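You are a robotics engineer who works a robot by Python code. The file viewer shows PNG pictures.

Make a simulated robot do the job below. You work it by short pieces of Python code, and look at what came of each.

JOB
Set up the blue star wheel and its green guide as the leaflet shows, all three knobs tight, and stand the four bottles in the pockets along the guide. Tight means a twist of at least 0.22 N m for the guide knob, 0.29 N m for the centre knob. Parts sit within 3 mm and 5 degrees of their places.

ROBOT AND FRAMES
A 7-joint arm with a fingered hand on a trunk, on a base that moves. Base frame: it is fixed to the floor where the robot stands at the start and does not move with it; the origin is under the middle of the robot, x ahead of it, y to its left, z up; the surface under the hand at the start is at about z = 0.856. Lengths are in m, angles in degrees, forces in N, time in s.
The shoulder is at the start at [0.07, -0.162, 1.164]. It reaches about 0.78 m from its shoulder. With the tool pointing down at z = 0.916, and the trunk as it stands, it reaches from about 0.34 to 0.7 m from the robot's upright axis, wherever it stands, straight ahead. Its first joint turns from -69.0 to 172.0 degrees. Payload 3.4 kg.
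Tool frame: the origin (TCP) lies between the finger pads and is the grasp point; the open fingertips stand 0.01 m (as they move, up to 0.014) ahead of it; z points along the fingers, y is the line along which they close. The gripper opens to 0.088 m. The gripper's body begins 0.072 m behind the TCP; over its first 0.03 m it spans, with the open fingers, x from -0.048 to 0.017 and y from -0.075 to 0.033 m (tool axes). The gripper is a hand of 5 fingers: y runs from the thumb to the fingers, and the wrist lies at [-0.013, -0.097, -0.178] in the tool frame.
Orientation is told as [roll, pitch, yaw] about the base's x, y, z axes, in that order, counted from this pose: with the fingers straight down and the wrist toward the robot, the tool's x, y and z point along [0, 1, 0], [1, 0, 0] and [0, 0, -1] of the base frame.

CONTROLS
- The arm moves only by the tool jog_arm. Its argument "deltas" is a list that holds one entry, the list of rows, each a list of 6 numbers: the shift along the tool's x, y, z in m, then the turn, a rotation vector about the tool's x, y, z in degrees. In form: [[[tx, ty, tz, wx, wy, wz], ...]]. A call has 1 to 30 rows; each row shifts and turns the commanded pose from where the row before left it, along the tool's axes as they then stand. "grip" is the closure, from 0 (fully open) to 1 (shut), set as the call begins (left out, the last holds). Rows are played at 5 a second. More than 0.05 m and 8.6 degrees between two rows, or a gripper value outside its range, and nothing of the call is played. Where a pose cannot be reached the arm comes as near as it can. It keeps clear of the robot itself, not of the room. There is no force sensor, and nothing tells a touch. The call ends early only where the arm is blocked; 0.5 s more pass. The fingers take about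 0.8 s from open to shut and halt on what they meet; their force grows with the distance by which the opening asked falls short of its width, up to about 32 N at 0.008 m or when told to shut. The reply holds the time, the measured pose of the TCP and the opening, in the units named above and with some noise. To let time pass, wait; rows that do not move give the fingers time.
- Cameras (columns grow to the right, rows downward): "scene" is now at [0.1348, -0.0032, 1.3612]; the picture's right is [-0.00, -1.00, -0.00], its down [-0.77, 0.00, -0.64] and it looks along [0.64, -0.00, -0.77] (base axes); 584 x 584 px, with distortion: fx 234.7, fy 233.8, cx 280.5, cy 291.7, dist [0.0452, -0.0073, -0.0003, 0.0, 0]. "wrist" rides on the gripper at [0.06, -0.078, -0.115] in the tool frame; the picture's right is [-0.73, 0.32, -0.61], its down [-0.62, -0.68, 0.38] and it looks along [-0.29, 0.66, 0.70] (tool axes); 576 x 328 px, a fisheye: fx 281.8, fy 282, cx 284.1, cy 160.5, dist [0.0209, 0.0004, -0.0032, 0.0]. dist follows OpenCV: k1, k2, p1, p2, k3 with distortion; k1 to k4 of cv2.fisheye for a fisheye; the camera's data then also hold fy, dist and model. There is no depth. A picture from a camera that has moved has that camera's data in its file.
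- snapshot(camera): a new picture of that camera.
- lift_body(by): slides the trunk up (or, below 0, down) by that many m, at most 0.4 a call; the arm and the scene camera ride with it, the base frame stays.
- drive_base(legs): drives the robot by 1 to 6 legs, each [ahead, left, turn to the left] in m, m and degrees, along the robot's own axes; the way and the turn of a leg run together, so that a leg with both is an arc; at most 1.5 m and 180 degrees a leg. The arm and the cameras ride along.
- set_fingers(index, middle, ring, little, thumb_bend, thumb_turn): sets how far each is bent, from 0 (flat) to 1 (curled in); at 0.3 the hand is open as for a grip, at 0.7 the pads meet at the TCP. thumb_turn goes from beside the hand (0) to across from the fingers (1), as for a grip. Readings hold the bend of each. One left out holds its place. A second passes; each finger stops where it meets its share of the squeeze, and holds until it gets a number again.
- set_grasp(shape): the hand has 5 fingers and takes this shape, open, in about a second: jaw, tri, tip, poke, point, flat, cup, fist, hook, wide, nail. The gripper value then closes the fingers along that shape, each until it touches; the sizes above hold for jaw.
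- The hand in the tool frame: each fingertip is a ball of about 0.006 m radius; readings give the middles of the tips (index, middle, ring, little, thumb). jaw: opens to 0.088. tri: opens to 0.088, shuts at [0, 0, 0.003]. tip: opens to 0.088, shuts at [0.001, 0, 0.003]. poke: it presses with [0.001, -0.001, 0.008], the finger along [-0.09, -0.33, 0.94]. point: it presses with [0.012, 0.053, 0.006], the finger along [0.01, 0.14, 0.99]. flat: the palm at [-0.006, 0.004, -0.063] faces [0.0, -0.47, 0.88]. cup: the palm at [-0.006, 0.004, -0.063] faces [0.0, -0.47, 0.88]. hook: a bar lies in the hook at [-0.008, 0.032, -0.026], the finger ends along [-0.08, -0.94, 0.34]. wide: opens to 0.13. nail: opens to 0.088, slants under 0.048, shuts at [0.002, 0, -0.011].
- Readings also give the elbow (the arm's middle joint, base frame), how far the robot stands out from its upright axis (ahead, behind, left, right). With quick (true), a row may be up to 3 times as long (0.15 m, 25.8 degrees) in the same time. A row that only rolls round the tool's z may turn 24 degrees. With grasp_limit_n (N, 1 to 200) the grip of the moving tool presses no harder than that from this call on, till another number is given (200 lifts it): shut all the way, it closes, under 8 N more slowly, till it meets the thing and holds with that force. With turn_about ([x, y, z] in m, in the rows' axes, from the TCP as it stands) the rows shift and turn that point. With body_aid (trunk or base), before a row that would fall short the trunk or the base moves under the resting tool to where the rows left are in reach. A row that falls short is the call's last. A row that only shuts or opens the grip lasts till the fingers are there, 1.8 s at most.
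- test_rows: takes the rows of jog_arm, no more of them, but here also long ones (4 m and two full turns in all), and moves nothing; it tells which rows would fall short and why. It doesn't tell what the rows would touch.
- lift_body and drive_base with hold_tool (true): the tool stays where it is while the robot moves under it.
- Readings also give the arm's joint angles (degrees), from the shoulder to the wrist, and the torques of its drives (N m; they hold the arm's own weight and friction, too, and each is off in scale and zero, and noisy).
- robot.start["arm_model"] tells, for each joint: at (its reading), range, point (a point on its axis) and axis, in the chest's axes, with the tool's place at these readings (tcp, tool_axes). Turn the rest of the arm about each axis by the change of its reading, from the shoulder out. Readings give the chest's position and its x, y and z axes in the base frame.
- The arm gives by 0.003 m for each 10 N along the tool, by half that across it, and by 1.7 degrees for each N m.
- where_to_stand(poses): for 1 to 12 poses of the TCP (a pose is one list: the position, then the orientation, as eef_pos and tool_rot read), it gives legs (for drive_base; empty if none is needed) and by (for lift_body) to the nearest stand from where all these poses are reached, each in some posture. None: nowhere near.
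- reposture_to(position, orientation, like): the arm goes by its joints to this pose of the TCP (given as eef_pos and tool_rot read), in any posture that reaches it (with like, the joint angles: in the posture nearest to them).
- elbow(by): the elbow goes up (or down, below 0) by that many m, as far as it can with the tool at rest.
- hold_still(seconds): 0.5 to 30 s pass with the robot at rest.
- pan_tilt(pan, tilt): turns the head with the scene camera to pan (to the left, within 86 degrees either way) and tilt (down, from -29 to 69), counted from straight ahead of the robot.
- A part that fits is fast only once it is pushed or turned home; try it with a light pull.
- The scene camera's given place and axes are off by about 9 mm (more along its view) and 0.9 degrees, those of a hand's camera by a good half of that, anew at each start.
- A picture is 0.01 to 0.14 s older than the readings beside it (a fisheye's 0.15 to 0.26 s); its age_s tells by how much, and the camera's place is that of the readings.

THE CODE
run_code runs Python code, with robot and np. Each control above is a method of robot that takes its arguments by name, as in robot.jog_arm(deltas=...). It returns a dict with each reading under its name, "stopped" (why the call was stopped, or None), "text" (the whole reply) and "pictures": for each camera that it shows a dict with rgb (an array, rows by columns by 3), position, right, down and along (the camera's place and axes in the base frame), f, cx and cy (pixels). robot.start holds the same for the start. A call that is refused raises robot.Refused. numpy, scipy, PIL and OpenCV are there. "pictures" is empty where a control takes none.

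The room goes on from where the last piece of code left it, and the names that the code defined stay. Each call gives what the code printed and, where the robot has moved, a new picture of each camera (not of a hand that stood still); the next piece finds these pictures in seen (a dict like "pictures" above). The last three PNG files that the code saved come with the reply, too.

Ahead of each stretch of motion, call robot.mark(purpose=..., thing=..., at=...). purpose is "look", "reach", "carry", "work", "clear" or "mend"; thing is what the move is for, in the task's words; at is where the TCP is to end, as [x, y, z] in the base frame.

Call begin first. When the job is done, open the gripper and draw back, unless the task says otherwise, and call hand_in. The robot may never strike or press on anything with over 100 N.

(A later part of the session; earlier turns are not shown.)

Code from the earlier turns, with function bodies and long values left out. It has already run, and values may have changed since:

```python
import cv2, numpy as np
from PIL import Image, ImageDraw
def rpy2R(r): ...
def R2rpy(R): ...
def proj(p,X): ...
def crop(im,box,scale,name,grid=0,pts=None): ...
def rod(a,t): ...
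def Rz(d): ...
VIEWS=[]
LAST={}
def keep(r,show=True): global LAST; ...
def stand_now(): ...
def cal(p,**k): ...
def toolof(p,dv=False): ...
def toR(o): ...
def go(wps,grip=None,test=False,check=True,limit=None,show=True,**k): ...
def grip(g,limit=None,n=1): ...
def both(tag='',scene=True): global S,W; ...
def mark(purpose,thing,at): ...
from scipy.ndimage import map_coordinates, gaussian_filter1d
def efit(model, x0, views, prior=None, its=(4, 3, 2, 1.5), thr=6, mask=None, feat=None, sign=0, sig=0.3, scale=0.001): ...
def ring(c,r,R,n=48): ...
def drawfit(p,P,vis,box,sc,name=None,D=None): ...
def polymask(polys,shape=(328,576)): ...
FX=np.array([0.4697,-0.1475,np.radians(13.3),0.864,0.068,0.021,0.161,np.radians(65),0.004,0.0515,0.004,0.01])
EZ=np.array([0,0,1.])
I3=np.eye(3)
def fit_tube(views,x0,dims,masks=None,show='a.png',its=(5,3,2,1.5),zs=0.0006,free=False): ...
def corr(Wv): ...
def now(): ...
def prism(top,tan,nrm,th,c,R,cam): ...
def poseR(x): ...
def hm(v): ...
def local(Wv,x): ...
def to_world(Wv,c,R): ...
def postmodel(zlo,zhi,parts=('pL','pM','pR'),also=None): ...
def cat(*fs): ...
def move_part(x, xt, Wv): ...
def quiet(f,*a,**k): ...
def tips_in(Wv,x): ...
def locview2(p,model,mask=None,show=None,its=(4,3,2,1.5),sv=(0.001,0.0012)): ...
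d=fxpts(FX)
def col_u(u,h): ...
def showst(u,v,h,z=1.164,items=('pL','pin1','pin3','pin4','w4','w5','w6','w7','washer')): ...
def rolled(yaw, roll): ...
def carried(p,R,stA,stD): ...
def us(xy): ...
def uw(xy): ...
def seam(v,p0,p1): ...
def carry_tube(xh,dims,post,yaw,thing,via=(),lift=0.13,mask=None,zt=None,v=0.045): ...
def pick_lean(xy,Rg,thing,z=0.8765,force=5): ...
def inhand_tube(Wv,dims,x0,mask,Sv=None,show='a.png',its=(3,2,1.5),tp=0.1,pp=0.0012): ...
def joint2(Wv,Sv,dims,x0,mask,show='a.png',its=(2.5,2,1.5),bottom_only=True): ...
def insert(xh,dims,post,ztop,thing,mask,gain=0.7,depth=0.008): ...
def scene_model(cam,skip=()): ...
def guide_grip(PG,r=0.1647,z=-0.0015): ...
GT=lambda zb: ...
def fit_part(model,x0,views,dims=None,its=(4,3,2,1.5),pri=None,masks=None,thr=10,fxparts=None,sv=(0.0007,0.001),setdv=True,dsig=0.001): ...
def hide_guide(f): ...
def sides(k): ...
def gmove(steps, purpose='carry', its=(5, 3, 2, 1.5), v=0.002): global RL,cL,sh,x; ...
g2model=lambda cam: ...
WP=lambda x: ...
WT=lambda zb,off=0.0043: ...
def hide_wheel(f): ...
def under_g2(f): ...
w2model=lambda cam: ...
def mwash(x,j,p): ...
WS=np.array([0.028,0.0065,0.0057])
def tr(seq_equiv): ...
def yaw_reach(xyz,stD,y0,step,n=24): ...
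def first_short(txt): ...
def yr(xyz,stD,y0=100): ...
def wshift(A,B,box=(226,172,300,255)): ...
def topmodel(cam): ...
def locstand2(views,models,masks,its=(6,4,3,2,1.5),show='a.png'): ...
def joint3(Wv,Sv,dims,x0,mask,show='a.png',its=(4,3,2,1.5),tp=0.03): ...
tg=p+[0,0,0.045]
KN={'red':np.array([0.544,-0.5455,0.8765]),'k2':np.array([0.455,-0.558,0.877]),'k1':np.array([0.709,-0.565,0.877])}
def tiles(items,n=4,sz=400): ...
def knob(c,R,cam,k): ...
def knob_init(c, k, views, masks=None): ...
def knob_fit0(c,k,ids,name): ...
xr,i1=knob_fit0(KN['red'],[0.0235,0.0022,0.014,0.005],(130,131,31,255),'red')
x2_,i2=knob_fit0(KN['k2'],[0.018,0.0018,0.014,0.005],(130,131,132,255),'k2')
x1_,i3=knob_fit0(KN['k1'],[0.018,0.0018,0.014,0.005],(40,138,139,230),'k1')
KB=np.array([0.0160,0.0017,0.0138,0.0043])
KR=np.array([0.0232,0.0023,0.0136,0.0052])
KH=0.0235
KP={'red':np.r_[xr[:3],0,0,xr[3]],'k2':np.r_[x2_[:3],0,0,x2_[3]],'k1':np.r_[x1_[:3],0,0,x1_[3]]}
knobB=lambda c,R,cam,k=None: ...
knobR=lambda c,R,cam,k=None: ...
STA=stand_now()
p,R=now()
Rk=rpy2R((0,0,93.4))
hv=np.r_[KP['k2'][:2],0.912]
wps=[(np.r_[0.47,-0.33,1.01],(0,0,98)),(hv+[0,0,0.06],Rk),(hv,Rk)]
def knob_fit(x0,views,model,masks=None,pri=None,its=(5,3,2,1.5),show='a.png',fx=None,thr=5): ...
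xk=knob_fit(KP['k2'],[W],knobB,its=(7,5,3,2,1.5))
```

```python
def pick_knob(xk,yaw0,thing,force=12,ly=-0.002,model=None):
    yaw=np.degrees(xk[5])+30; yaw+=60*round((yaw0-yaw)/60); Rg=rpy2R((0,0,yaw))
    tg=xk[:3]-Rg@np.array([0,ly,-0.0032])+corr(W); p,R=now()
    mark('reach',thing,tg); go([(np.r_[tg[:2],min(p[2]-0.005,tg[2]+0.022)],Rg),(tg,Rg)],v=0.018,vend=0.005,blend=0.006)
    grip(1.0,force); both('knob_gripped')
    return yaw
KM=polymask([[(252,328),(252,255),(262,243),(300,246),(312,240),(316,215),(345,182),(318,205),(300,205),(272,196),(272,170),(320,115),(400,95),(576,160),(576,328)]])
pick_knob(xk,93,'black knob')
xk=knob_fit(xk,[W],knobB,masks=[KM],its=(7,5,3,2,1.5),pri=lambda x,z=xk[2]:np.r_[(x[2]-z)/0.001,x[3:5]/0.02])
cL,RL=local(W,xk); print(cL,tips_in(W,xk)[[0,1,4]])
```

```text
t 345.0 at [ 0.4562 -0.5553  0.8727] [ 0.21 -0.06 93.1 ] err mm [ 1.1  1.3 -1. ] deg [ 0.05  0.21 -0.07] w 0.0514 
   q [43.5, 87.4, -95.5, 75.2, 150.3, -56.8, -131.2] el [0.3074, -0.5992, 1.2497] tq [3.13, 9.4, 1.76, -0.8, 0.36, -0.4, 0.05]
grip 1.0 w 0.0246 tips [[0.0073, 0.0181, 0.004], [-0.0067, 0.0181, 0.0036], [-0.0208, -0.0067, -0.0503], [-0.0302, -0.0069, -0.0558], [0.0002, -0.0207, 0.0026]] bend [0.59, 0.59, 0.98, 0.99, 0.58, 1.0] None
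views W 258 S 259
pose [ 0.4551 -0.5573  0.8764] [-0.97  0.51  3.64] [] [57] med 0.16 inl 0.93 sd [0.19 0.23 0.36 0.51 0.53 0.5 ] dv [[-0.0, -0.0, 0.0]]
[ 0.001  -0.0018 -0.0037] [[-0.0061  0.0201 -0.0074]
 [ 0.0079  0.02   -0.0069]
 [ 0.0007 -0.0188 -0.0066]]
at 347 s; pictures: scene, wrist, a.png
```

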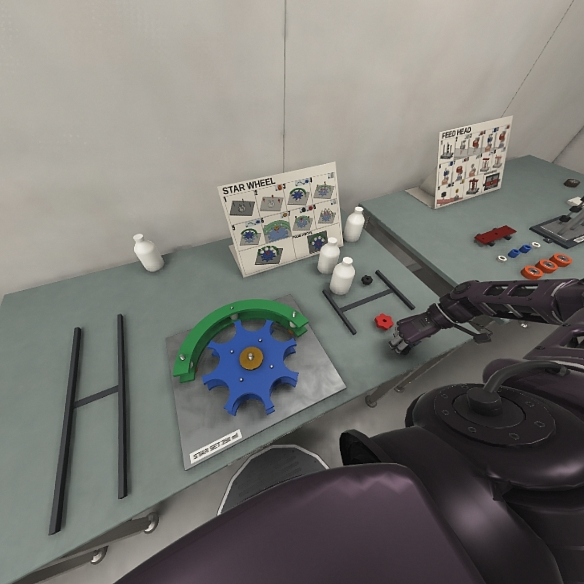

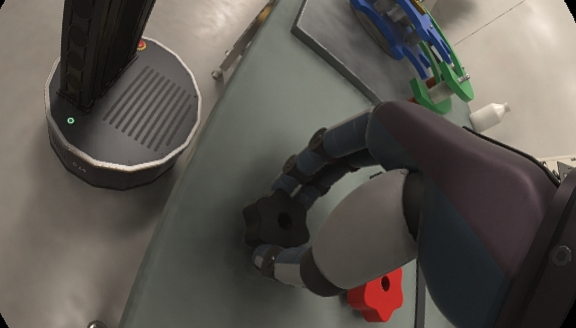

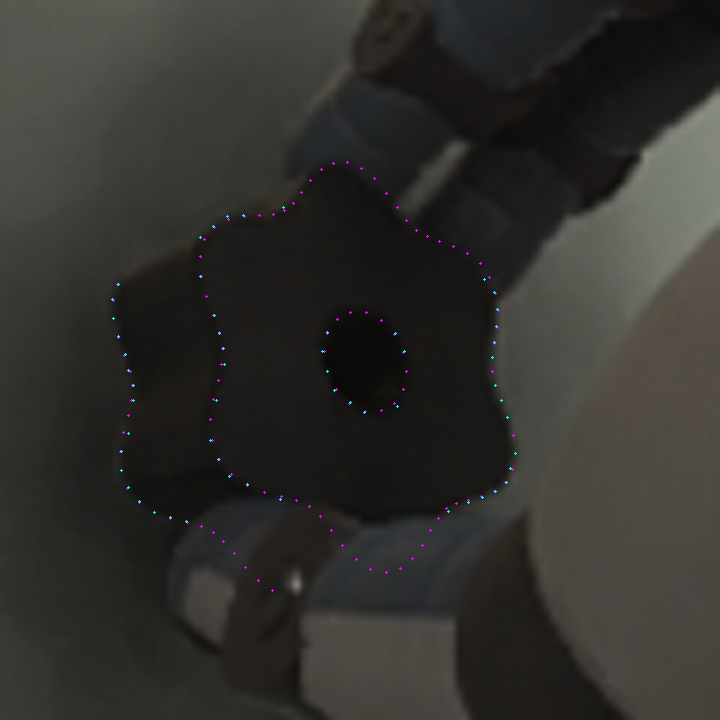

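```python
def kpose(cL,xy,ztop,yaw):
    R=rpy2R((0,0,yaw)); return np.r_[xy,ztop]-R@cL,R
def stroke_wps(cL,xy,z0,y0,dy,dz,n=12):
    return [kpose(cL,xy,z0+dz*t,y0+dy*t) for t in np.linspace(0,1,n+1)[1:]]
p,R=now(); tg,Rg=kpose(cL,d['pL'],0.988,160)
wps=[(p+[0,0,0.10],R),(np.r_[0.48,-0.28,1.03],(0,0,115)),(tg+[0,0,0.035],Rg),(tg,Rg)]
NOW0=now(); print(tr([(a,toR(b)) for a,b in wps]+stroke_wps(cL,d['pL'],0.975,160,-180,0))[:300])
mark('carry','black knob',tg); go(wps,v=0.045); both('k2_over')
xk=to_world(W,cL,RL)
def lowmodel(cam): return cat(g2model,w2model,postmodel(0.943,0.954,('pL','pR')))(cam)
def kmask(Wv,xk,r=0.019):
    q=cal(Wv); P=np.vstack([ring(xk[:3]-EZ*h,r,I3)[0] for h in (0,0.015)]+[ring(xk[:3]-EZ*KH,0.011,I3)[0]]); return polymask([cv2.convexHull(proj(q,P).astype(np.float32))[:,0]])
locview2(W,lowmodel,kmask(W,xk),show='b.png'); locview2(S,topmodel,sv=(0.001,0.0015))
xk=to_world(W,cL,RL)
xk=knob_fit(xk,[W,S],knobB,masks=[KM,None],its=(5,3,2,1.5),pri=lambda x,z=xk[2]:np.r_[(x[2]-z)/0.001,x[3:5]/0.02])
print(local(W,xk)[0],'off mm',(xk[:2]-poseR(xk)[:2,2]*KH-d['pL'])*1000)
```

```text
every row is in reach
fingertips at the last pose, as now bent (base frame): [[0.527, 0.011, 0.968], [0.522, -0.002, 0.969], [0.494, -0.007, 1.023], [0.49, -0.015, 1.028], [0.487, 0.018, 0.969]]
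t 351.7 at [0.5034 0.0121 0.9856] [ -0.09  -0.03 159.96] err mm [-0.8 -1.1  1.3] deg [ 0.09 -0.   -0.04] w 0.0242 
   q [82.0, 6.6, -101.9, 70.3, 125.1, -73.8, -93.3] el [0.5149, -0.2469, 1.2341] tq [13.22, -0.1, 3.0, 0.78, 0.51, 0.09, 0.14]
views W 260 S 261
loc 260 [-0.69 -0.59 -0.07 -0.01 -0.11  0.06] 121 0.14 0.89 [0.25 0.19 0.18]
loc 261 [ 0.61 -1.16 -0.07  0.01 -0.05 -0.03] 376 0.13 0.83 [0.66 0.78 0.59]
pose [0.5056 0.0096 0.9905] [-1.94 -0.42 70.8 ] [] [56, 87] med 0.14 inl 0.94 sd [0.17 0.22 0.33 0.31 0.53 0.41] dv [[-0.0, -0.0, -0.0], [0.2, -1.4, -0.0]]
[ 0.0008 -0.0032 -0.0051] off mm [ 0.1571 -2.796 ]
at 352 s; pictures: scene, wrist, b.png, a.png
```

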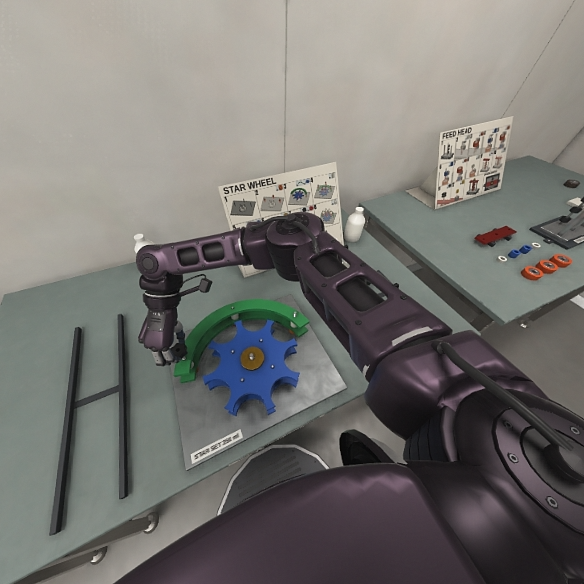

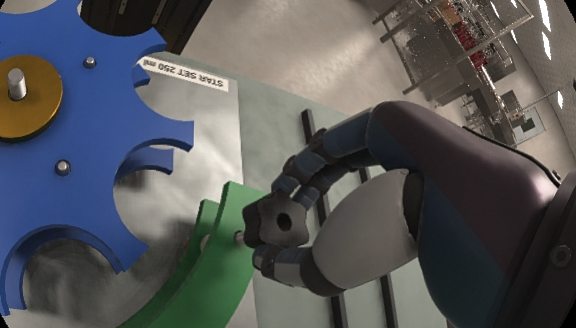

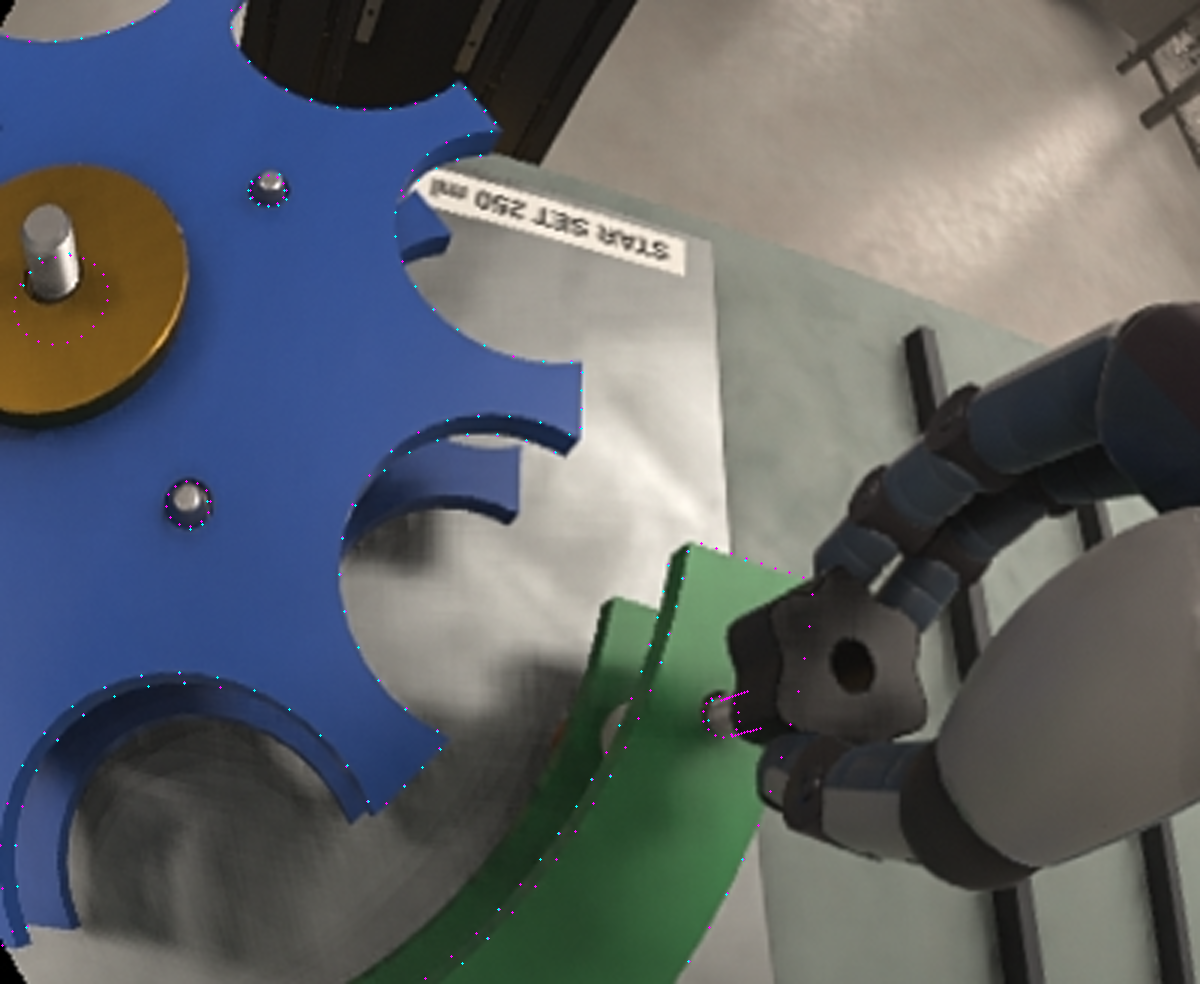

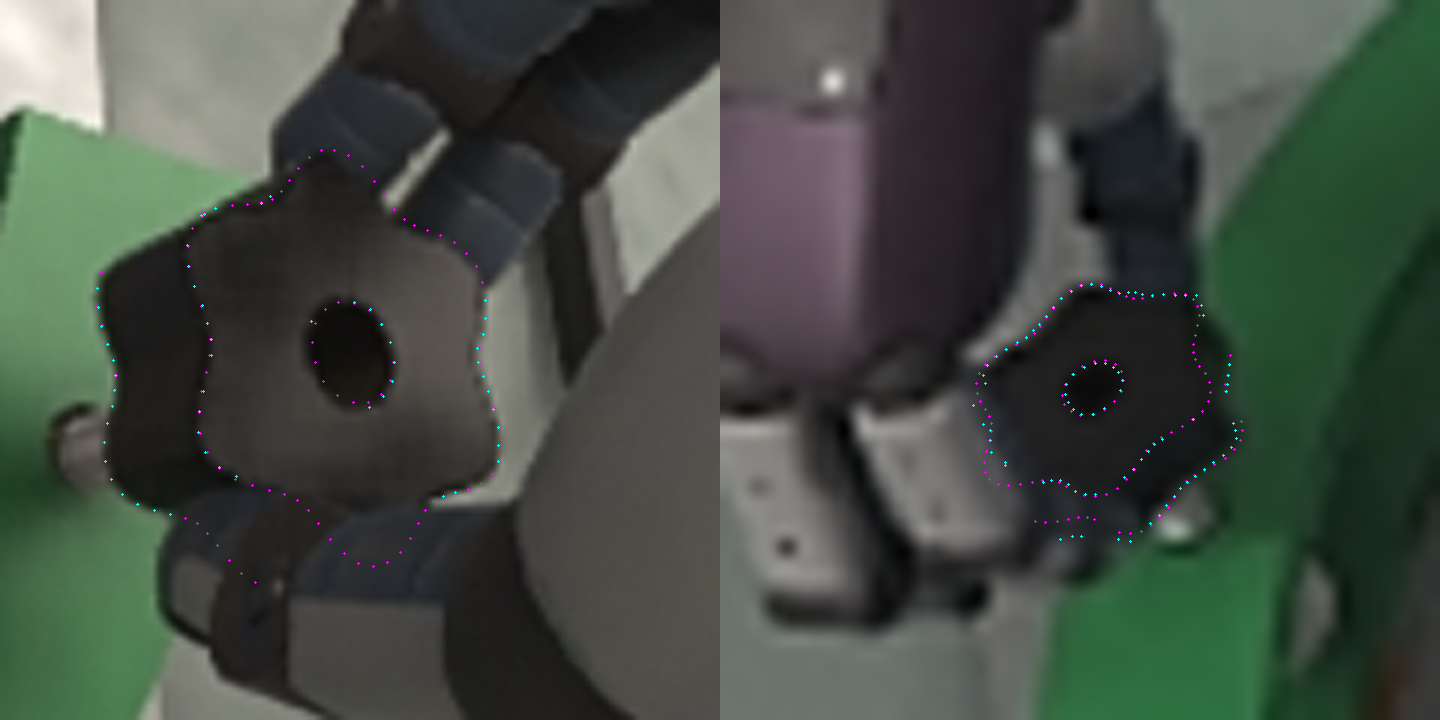

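```python
xk[3:5]*=0.5
cL,RL=local(W,xk); xt=np.r_[d['pL'],0.9785,0,0,xk[5]]; tg,Rg=move_part(xk,xt,W)
mark('carry','black knob',tg); go([(tg+[0,0,0.007],Rg),(tg,Rg)],v=0.004,vend=0.002,blend=0.002); both('k2_on')
def kmeasure(x0,post,model=knobB,r=0.019,zs=0.002,mask=None,its=(6,4,3,2,1.5),show='a.png',useS=True):
    quiet(locview2,W,lowmodel,kmask(W,x0,r)); quiet(locview2,S,topmodel,None,None,(4,3,2,1.5),(0.001,0.0015))
    x_=knob_fit(x0,[W,S] if useS else [W],model,masks=[KM if mask is None else mask,None],its=its,pri=lambda x,z=x0[2]:np.r_[(x[2]-z)/zs,x[3:5]/0.02],show=show)
    print('in hand',local(W,x_)[0],'top off mm',((x_[:2]-d[post])*1000).round(1),'top z %.4f'%x_[2],'turn %.1f'%np.degrees(x_[5]),'tool yaw %.1f'%R2rpy(toolof(W,True)[1])[2]); return x_
xk=kmeasure(to_world(W,cL,RL),'pL')
```

```text
t 353.1 at [0.5033 0.0151 0.9738] [ -1.14  -0.3  159.98] err mm [-0.1  0.9  0.1] deg [ 0.11 -0.31  0.01] w 0.0241 
   q [80.3, 6.4, -101.8, 69.3, 124.1, -72.8, -94.7] el [0.5133, -0.2459, 1.2227] tq [12.1, -1.67, 2.91, 0.76, 0.73, 0.17, 0.15]
views W 262 S 263
pose [0.5053 0.0128 0.9782] [-0.62 -0.12 71.34] [] [49, 81] med 0.20 inl 0.91 sd [0.17 0.24 0.34 0.31 0.61 0.44] dv [[-0.0, -0.0, -0.0], [0.2, -1.2, -0.0]]
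in hand [-0.0006 -0.0032 -0.0034] top off mm [-0.2  1.2] top z 0.9782 turn 71.3 tool yaw 160.0
at 353 s; pictures: scene, wrist, a.png
```

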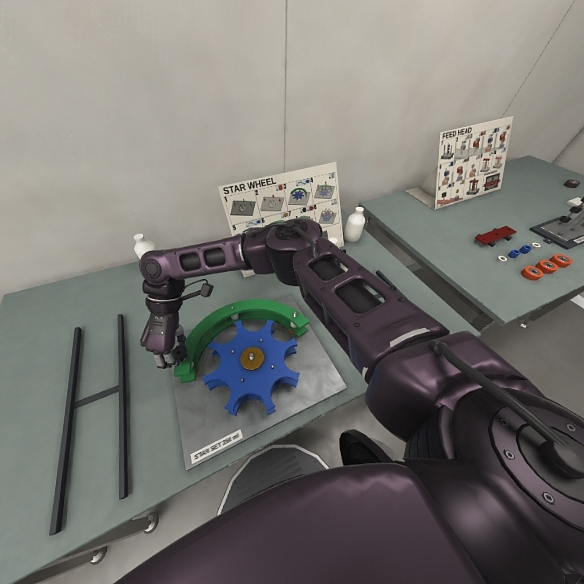

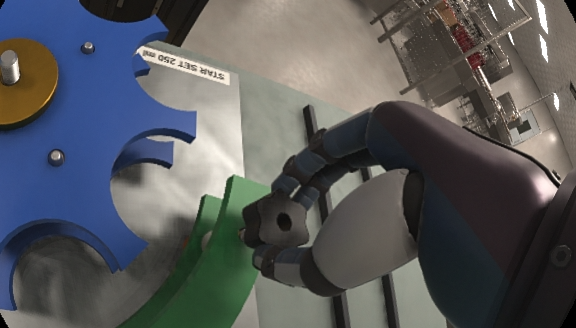

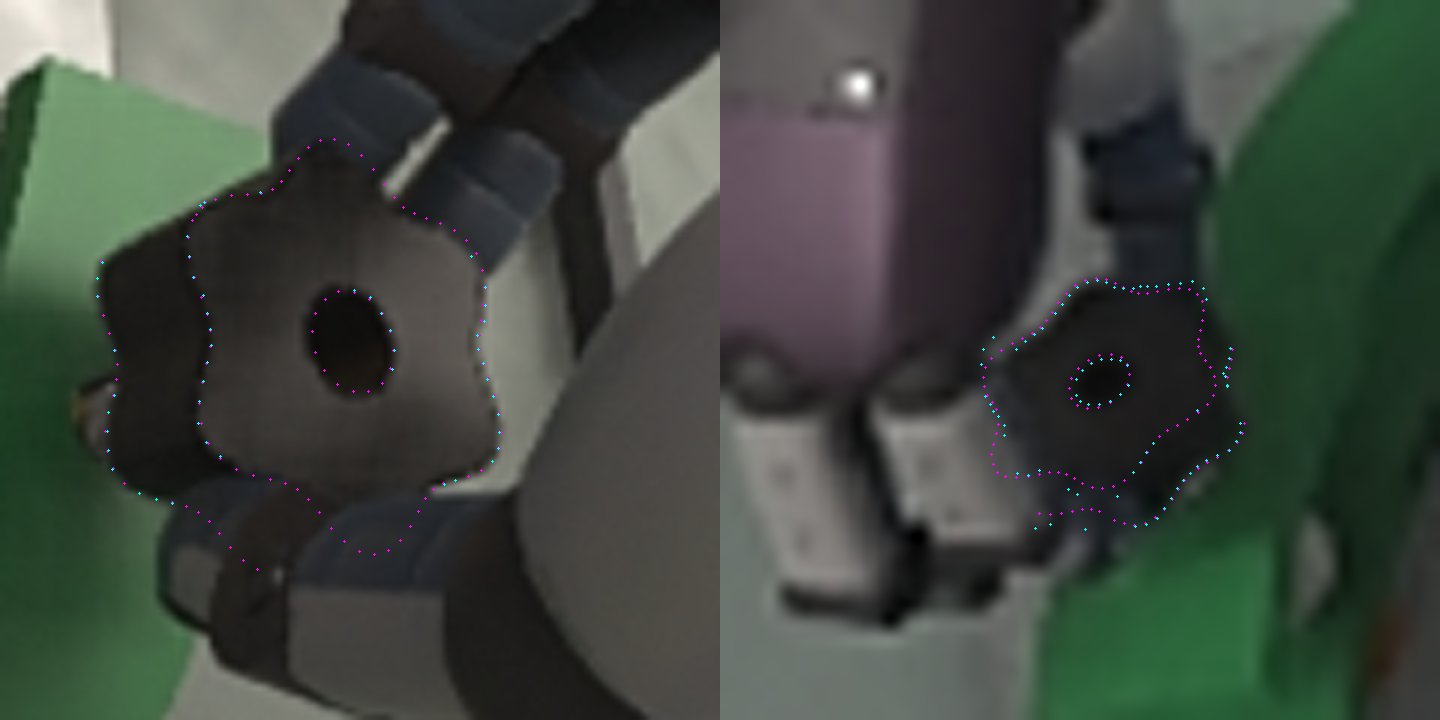

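```python
cL,RL=local(W,xk); p,R=now(); tg=p+[0.0001,-0.0008,-0.004]; tq0=LAST['joint torques']
mark('carry','black knob',tg); go([(tg,R)],v=0.002,vend=0.002); both('k2_on2')
xk=kmeasure(to_world(W,cL,RL),'pL'); print(LAST['fingertips'])
```

```text
t 354.4 at [0.5029 0.0138 0.9691] [ -1.14  -0.38 159.97] err mm [-0.5 -0.5 -0.7] deg [ 0.03  0.07 -0.01] w 0.0242 
   q [80.4, 6.1, -103.4, 68.8, 125.2, -71.7, -95.8] el [0.5139, -0.2468, 1.2258] tq [12.26, -0.64, 2.86, 0.71, 0.59, 0.0, 0.08]
views W 264 S 265
pose [0.5046 0.0119 0.9727] [-0.   -0.61 70.74] [] [53, 73] med 0.22 inl 0.92 sd [0.18 0.27 0.39 0.35 0.6  0.48] dv [[-0.0, -0.0, -0.0], [0.5, -1.4, 0.1]]
in hand [ 0.0007 -0.003  -0.0033] top off mm [-0.9  0.3] top z 0.9727 turn 70.7 tool yaw 160.0
[[0.0073, 0.0181, 0.004], [-0.0067, 0.0181, 0.0036], [-0.0215, -0.0037, -0.0556], [-0.0306, -0.0047, -0.0588], [0.0002, -0.0207, 0.0026]]
at 354 s; pictures: scene, wrist, a.png
```

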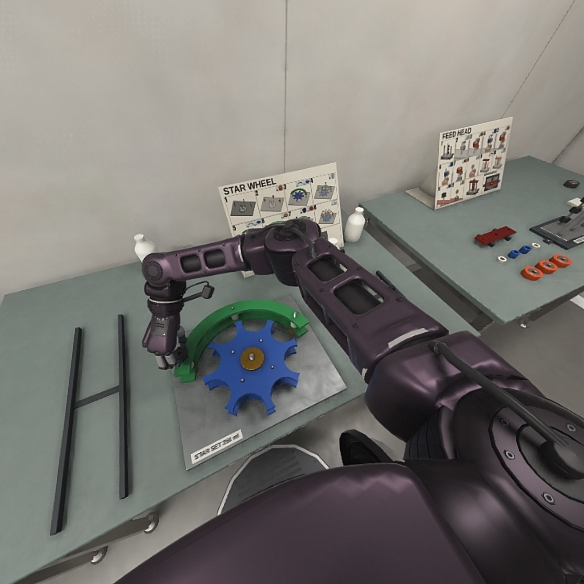

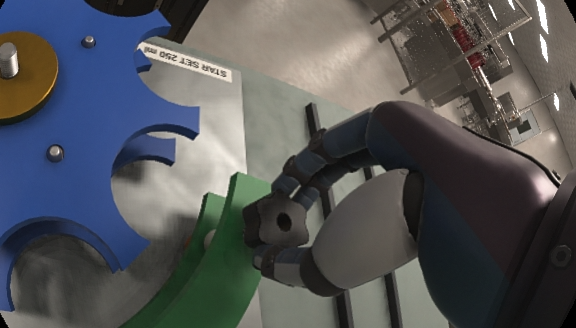

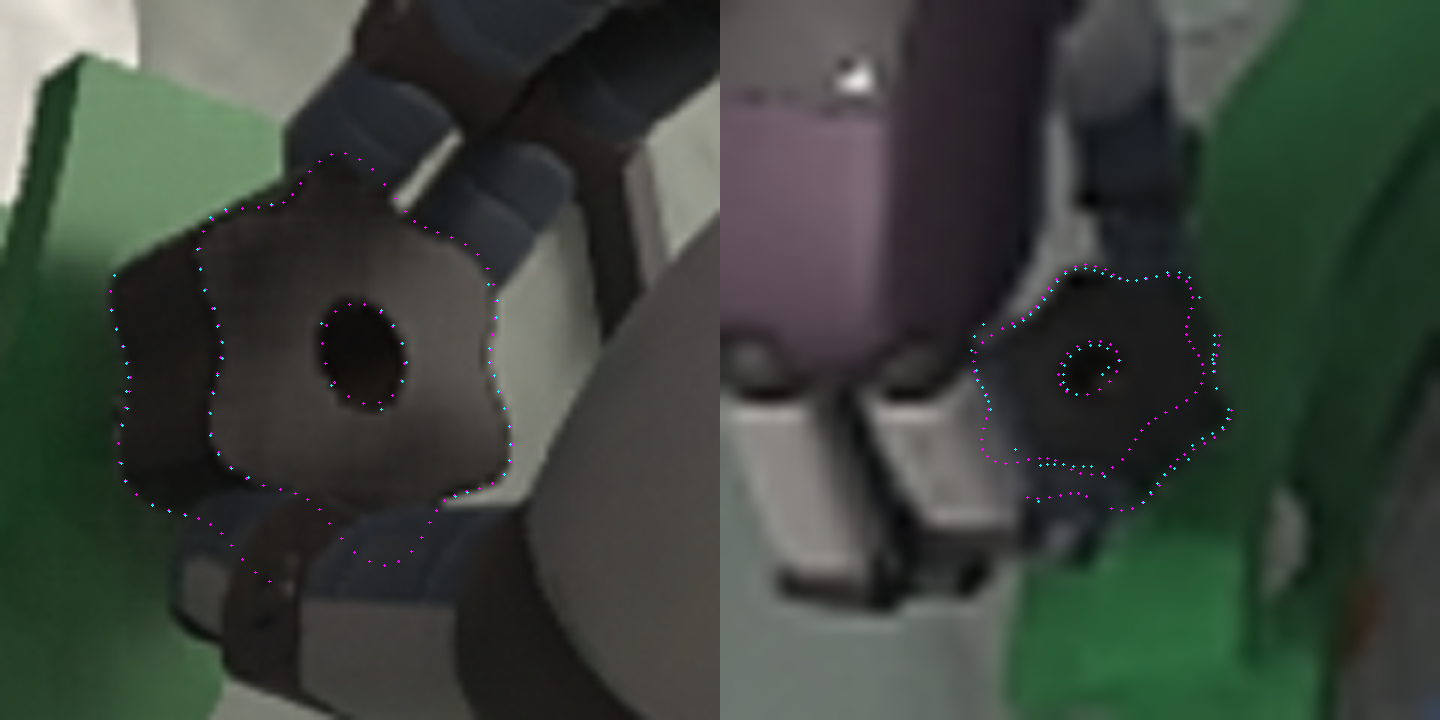

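```python
cL,RL=local(W,xk); p,R=now(); tg=p+[0.0005,0,-0.0045]; WA=W
mark('carry','black knob',tg); go([(tg,R)],v=0.002,vend=0.002); both('k2_on3')
xk=kmeasure(to_world(W,cL,RL),'pL'); print(LAST['fingertips'])
def kshift(A,B,box=(240,195,312,248)):
    a=A['rgb'].astype(np.float32).mean(2)[box[1]:box[3],box[0]:box[2]]; b=B['rgb'].astype(np.float32).mean(2)[box[1]:box[3],box[0]:box[2]]
    M=np.eye(2,3,dtype=np.float32); cc,M=cv2.findTransformECC(a,b,M,cv2.MOTION_TRANSLATION,(3,100,1e-6),None,3); return M[:,2].round(2),round(cc,3)
print(kshift(WA,W))
```

```text
t 355.7 at [0.5041 0.0144 0.9661] [ -1.16  -0.39 159.95] err mm [0.7 0.6 1.6] deg [ 0.02  0.   -0.02] w 0.0238 
   q [79.9, 6.0, -103.3, 68.1, 125.0, -71.9, -96.3] el [0.5148, -0.2443, 1.2216] tq [10.65, -0.71, 1.79, 0.39, -0.06, -0.14, 0.0]
views W 266 S 267
pose [0.5059 0.013  0.9698] [-0.36  0.07 70.45] [] [45, 68] med 0.18 inl 0.95 sd [0.19 0.27 0.39 0.34 0.57 0.53] dv [[-0.0, -0.0, -0.0], [0.3, -1.0, 0.1]]
in hand [-0.0011 -0.0031 -0.0034] top off mm [0.4 1.4] top z 0.9698 turn 70.5 tool yaw 160.0
[[0.0073, 0.0181, 0.004], [-0.0067, 0.0181, 0.0036], [-0.0215, -0.0037, -0.0556], [-0.0306, -0.0047, -0.0588], [0.0002, -0.0207, 0.0026]]
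(array([0.53, 0.14], dtype=float32), 0.988)
at 356 s; pictures: scene, wrist, a.png
```

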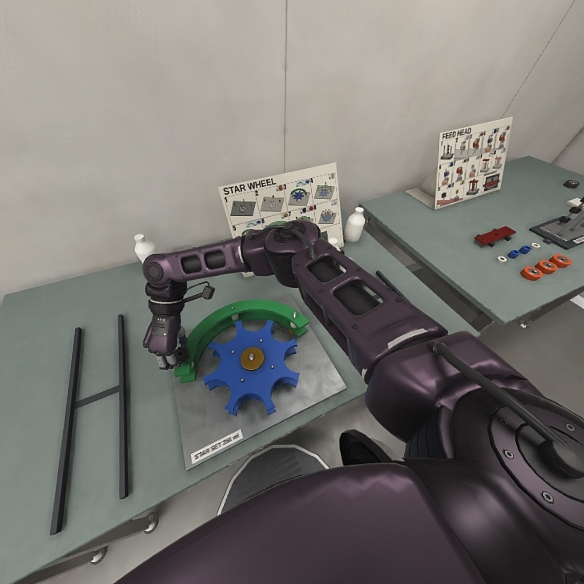

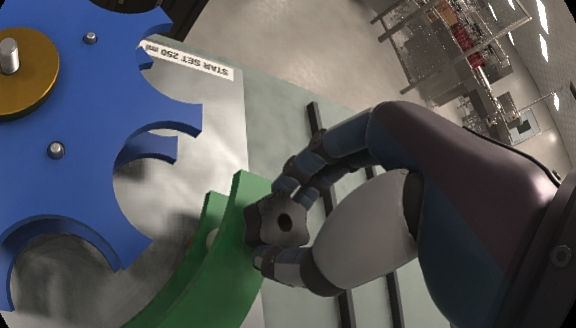

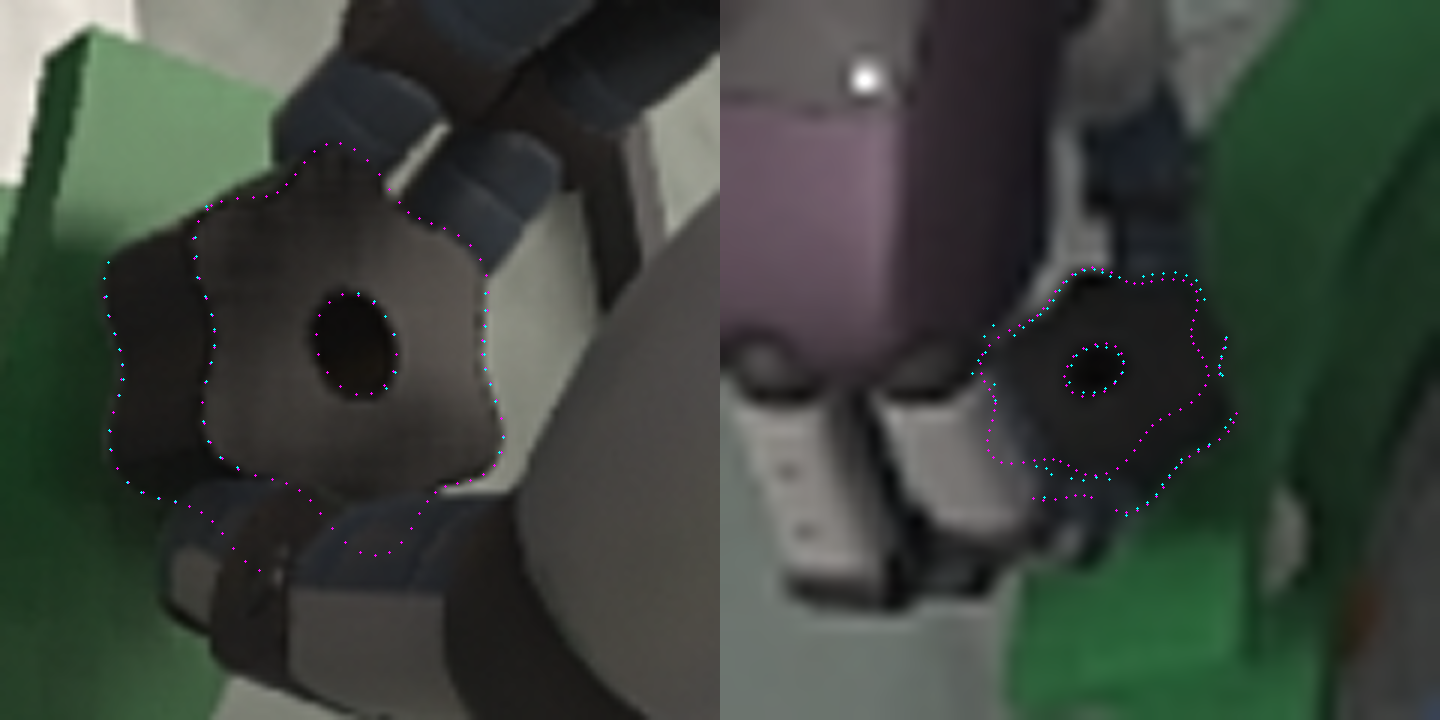

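```python
def twist(ang,dz=0.0,c=(0,-0.0029),step=12,grip=None,limit=None,thing='black knob',purpose='work',upright=False):
    # turn the tool by ang (deg, + = counter-clockwise from above) about the vertical through the tool point c
    p,R=now(); up=R.T@EZ; n=int(np.ceil(abs(ang)/step)); 
    wts=np.ones(n)
    if n>=4: wts[0]=wts[-1]=0.6
    if (np.abs(ang)*wts/wts.sum()).max()>step+1e-6: n+=1; wts=np.ones(n); wts[0]=wts[-1]=0.6
    wts=wts/wts.sum(); ax=up if step<=8.5 else np.array([0,0,-1.])
    rows=[[float(v) for v in np.r_[up*dz*w_,ax*ang*w_]] for w_ in wts]
    kw=dict(deltas=[rows],turn_about=[float(c[0]),float(c[1]),0.0])
    if grip is not None: kw['grip']=grip
    if limit is not None: kw['grasp_limit_n']=limit
    mark(purpose,thing,p+[0,0,dz]); r=keep(robot.jog_arm(**kw),False)
    print('t',r['time_s'],r['eef_pos'],r['tool_rot'],'w',r['grip_width'],'stop',r['stopped'],'\n  q',r['joint angles'],'tq',r['joint torques'],'\n  tips',[r['fingertips'][i] for i in (0,1,4)],r["joints allow a turn about the tool's z of"])
    return r
cL,RL=local(W,xk)
r=twist(-180,dz=-0.0008,step=8.3); both('k2_t1')
xk=kmeasure(to_world(W,cL,RL),'pL')
```

```text
t 360.6 [0.5078, 0.0138, 0.9663] [-1.0, -0.2, -20.3] w 0.0237 stop None 
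  q [98.2, -12.9, -127.7, 97.2, 71.0, -80.9, 148.2] tq [10.92, 1.51, 2.14, -1.39, -0.74, -0.39, 0.28] 
  tips [[0.0078, 0.0158, 0.0029], [-0.0076, 0.0169, 0.0027], [0.0004, -0.0222, 0.0032]] [30.0, -210.0]
views W 268 S 269
pose [0.5047 0.0142 0.9689] [   0.84    0.89 -107.2 ] [] [46, 48] med 0.18 inl 0.91 sd [0.2  0.24 0.38 0.55 0.68 0.52] dv [[-0.0, -0.0, -0.0], [0.1, 0.4, -0.1]]
in hand [-0.0002 -0.0032 -0.0007] top off mm [-0.9  2.6] top z 0.9689 turn -107.2 tool yaw -20.2
at 361 s; pictures: scene, wrist, a.png
```

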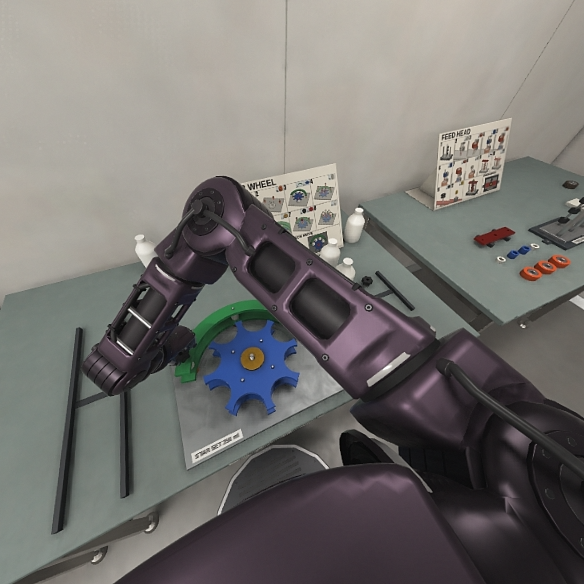

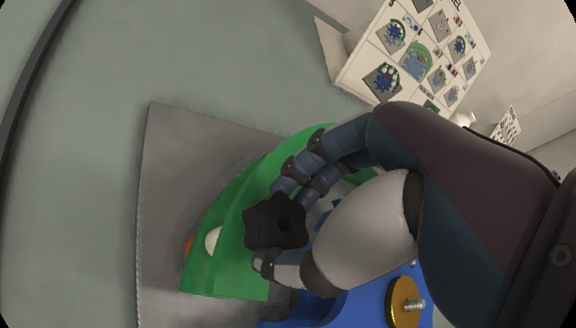

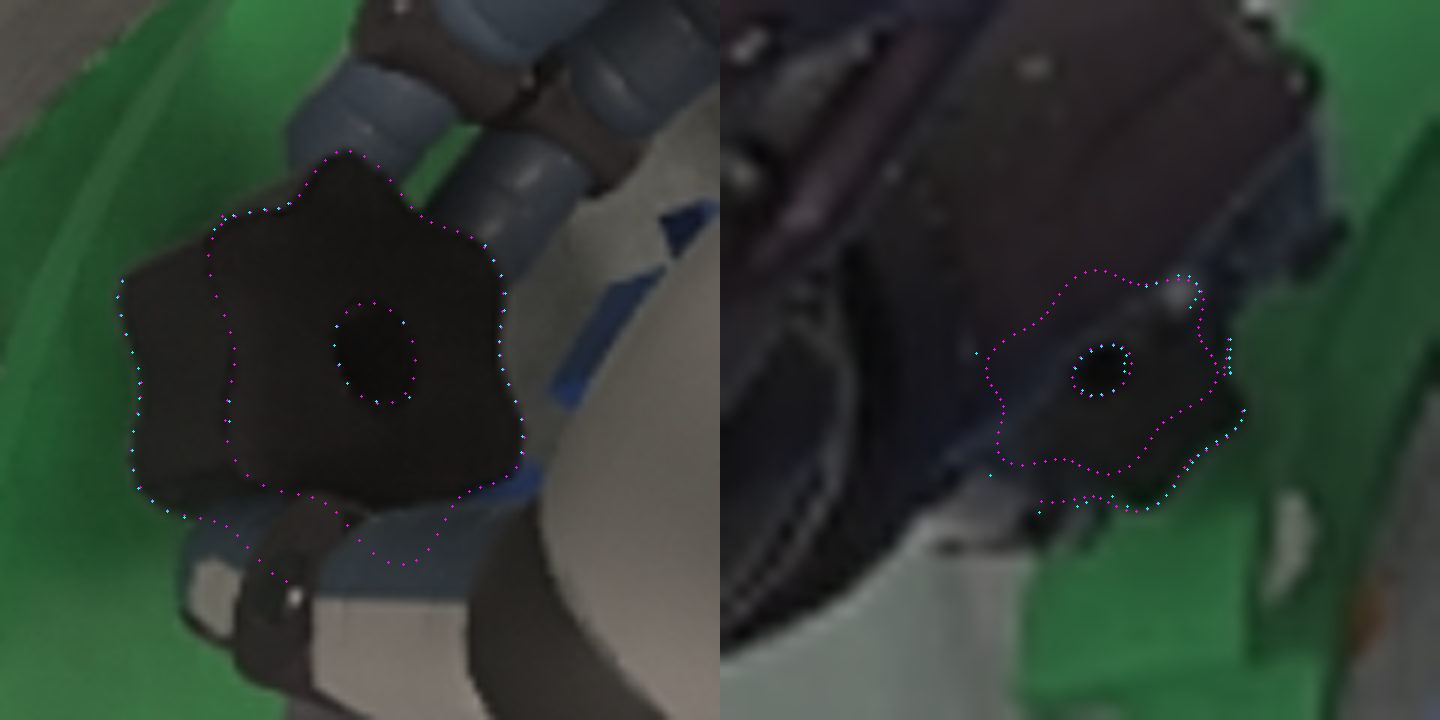

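```python
def wind_back(ang,g,c=(0,-0.0029),step=20,first=None,thing='black knob'):
    p,R=now(); n=int(np.ceil(abs(ang)/step))+1; wts=np.ones(n); wts[0]=wts[-1]=0.5; wts/=wts.sum()
    rows=[[0.0]*6 if first is None else [float(v) for v in first]]+[[0,0,0,0,0,float(-ang*w_)] for w_ in wts]
    mark('reach',thing,p); r=keep(robot.jog_arm(deltas=[rows],grip=g,turn_about=[float(c[0]),float(c[1]),0.0]),False)
    print('t',r['time_s'],r['eef_pos'],r['tool_rot'],'w',r['grip_width'],'stop',r['stopped'],'q',r['joint angles']); return r
def level_row(dz=0,dxy=(0,0)):
    p,R=now(); up=R.T@EZ; rv=np.degrees(np.cross([0,0,1.],-up)); return np.r_[R.T@np.r_[dxy,dz],rv]
print(level_row())
r=wind_back(180,0.45,first=level_row(0.0)); both('k2_b1')
KMO=polymask([[(243,328),(243,268),(255,258),(290,262),(308,250),(316,215),(345,182),(318,198),(298,196),(278,180),(277,165),(320,115),(400,95),(576,160),(576,328)]])
xk=kmeasure(np.r_[d['pL'],0.969,0,0,xk[5]],'pL',mask=KMO)
```

```text
[ 0.      0.      0.      0.2685  0.9858 -0.    ]
t 363.2 [0.5054, 0.0144, 0.9641] [0.2, -0.1, 160.0] w 0.0484 stop None q [93.4, -2.1, -130.7, 66.4, -24.1, 61.6, 68.8]
views W 270 S 271
pose [0.5053 0.0126 0.9688] [  -0.66   -0.58 -107.05] [] [83, 76] med 0.20 inl 0.92 sd [0.14 0.2  0.26 0.35 0.38 0.34] dv [[-0.0, -0.0, -0.0], [0.2, -1.1, 0.1]]
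in hand [-0.     -0.0016 -0.0042] top off mm [-0.3  1. ] top z 0.9688 turn -107.1 tool yaw 159.1
at 363 s; pictures: scene, wrist, a.png
```

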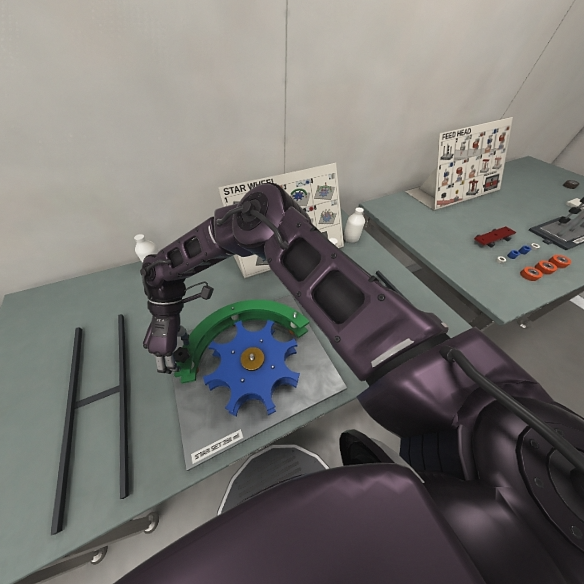

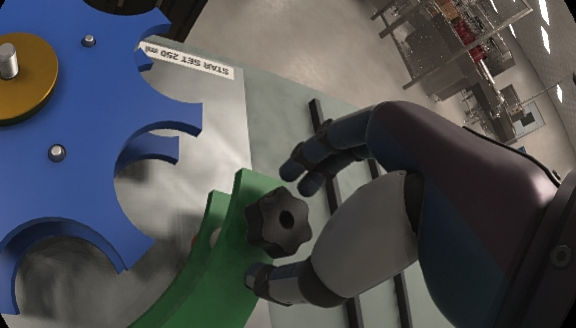

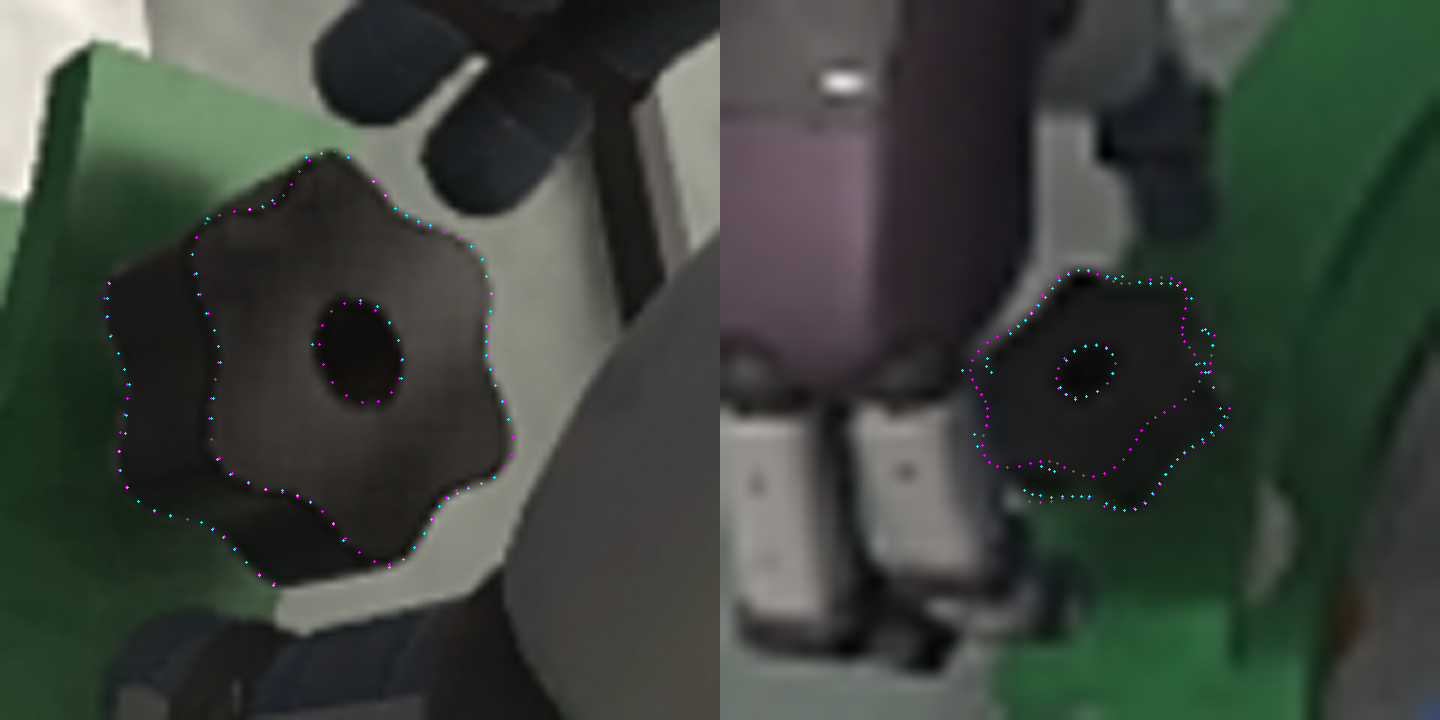

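```python
def stroke(ang=180,limit=12,step=16,c=(0,-0.0025),thing='black knob'):
    mark('work',thing,now()[0]); grip(1.0,limit); r=twist(-ang,0,c=c,step=step,thing=thing); return r
r=stroke(); both('k2_t2'); WE=W
crop(W['rgb'],(220,150,350,290),5,'b.png')
r=wind_back(180,0.45,c=(0,-0.0025),first=level_row(-0.0007)); both('k2_b2')
xk=kmeasure(np.r_[d['pL'],0.968,0,0,xk[5]],'pL',mask=KMO)
```

```text
grip 1.0 w 0.0275 tips [[0.0078, 0.0177, 0.0041], [-0.0074, 0.019, 0.0029], [-0.0212, -0.0056, -0.0468], [-0.0307, -0.0068, -0.0535], [-0.0003, -0.0208, 0.0021]] bend [0.59, 0.58, 0.96, 0.97, 0.56, 1.0] None
t 368.0 [0.5078, 0.0125, 0.9643] [-0.5, 0.0, -20.2] w 0.0247 stop None 
  q [98.6, -12.6, -127.5, 98.0, 70.8, -80.6, 148.8] tq [12.2, 1.17, 2.28, -1.87, -0.88, -0.4, 0.27] 
  tips [[0.0085, 0.0161, 0.0032], [-0.0073, 0.017, 0.0026], [0.0002, -0.0221, 0.0018]] [30.0, -210.0]
views W 272 S 273
t 370.7 [0.5059, 0.0148, 0.963] [0.1, 0.0, 160.0] w 0.0486 stop None q [93.0, -1.8, -130.1, 66.7, -25.1, 61.2, 69.2]
views W 274 S 275
pose [0.5059 0.0129 0.9668] [  -0.55   -0.79 -104.94] [] [84, 84] med 0.21 inl 0.92 sd [0.14 0.21 0.28 0.33 0.35 0.33] dv [[-0.0, -0.0, -0.0], [0.3, -1.3, 0.1]]
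in hand [-0.0006 -0.0029 -0.0025] top off mm [0.4 1.3] top z 0.9668 turn -104.9 tool yaw 159.7
at 371 s; pictures: scene, wrist, b.png, a.png
```

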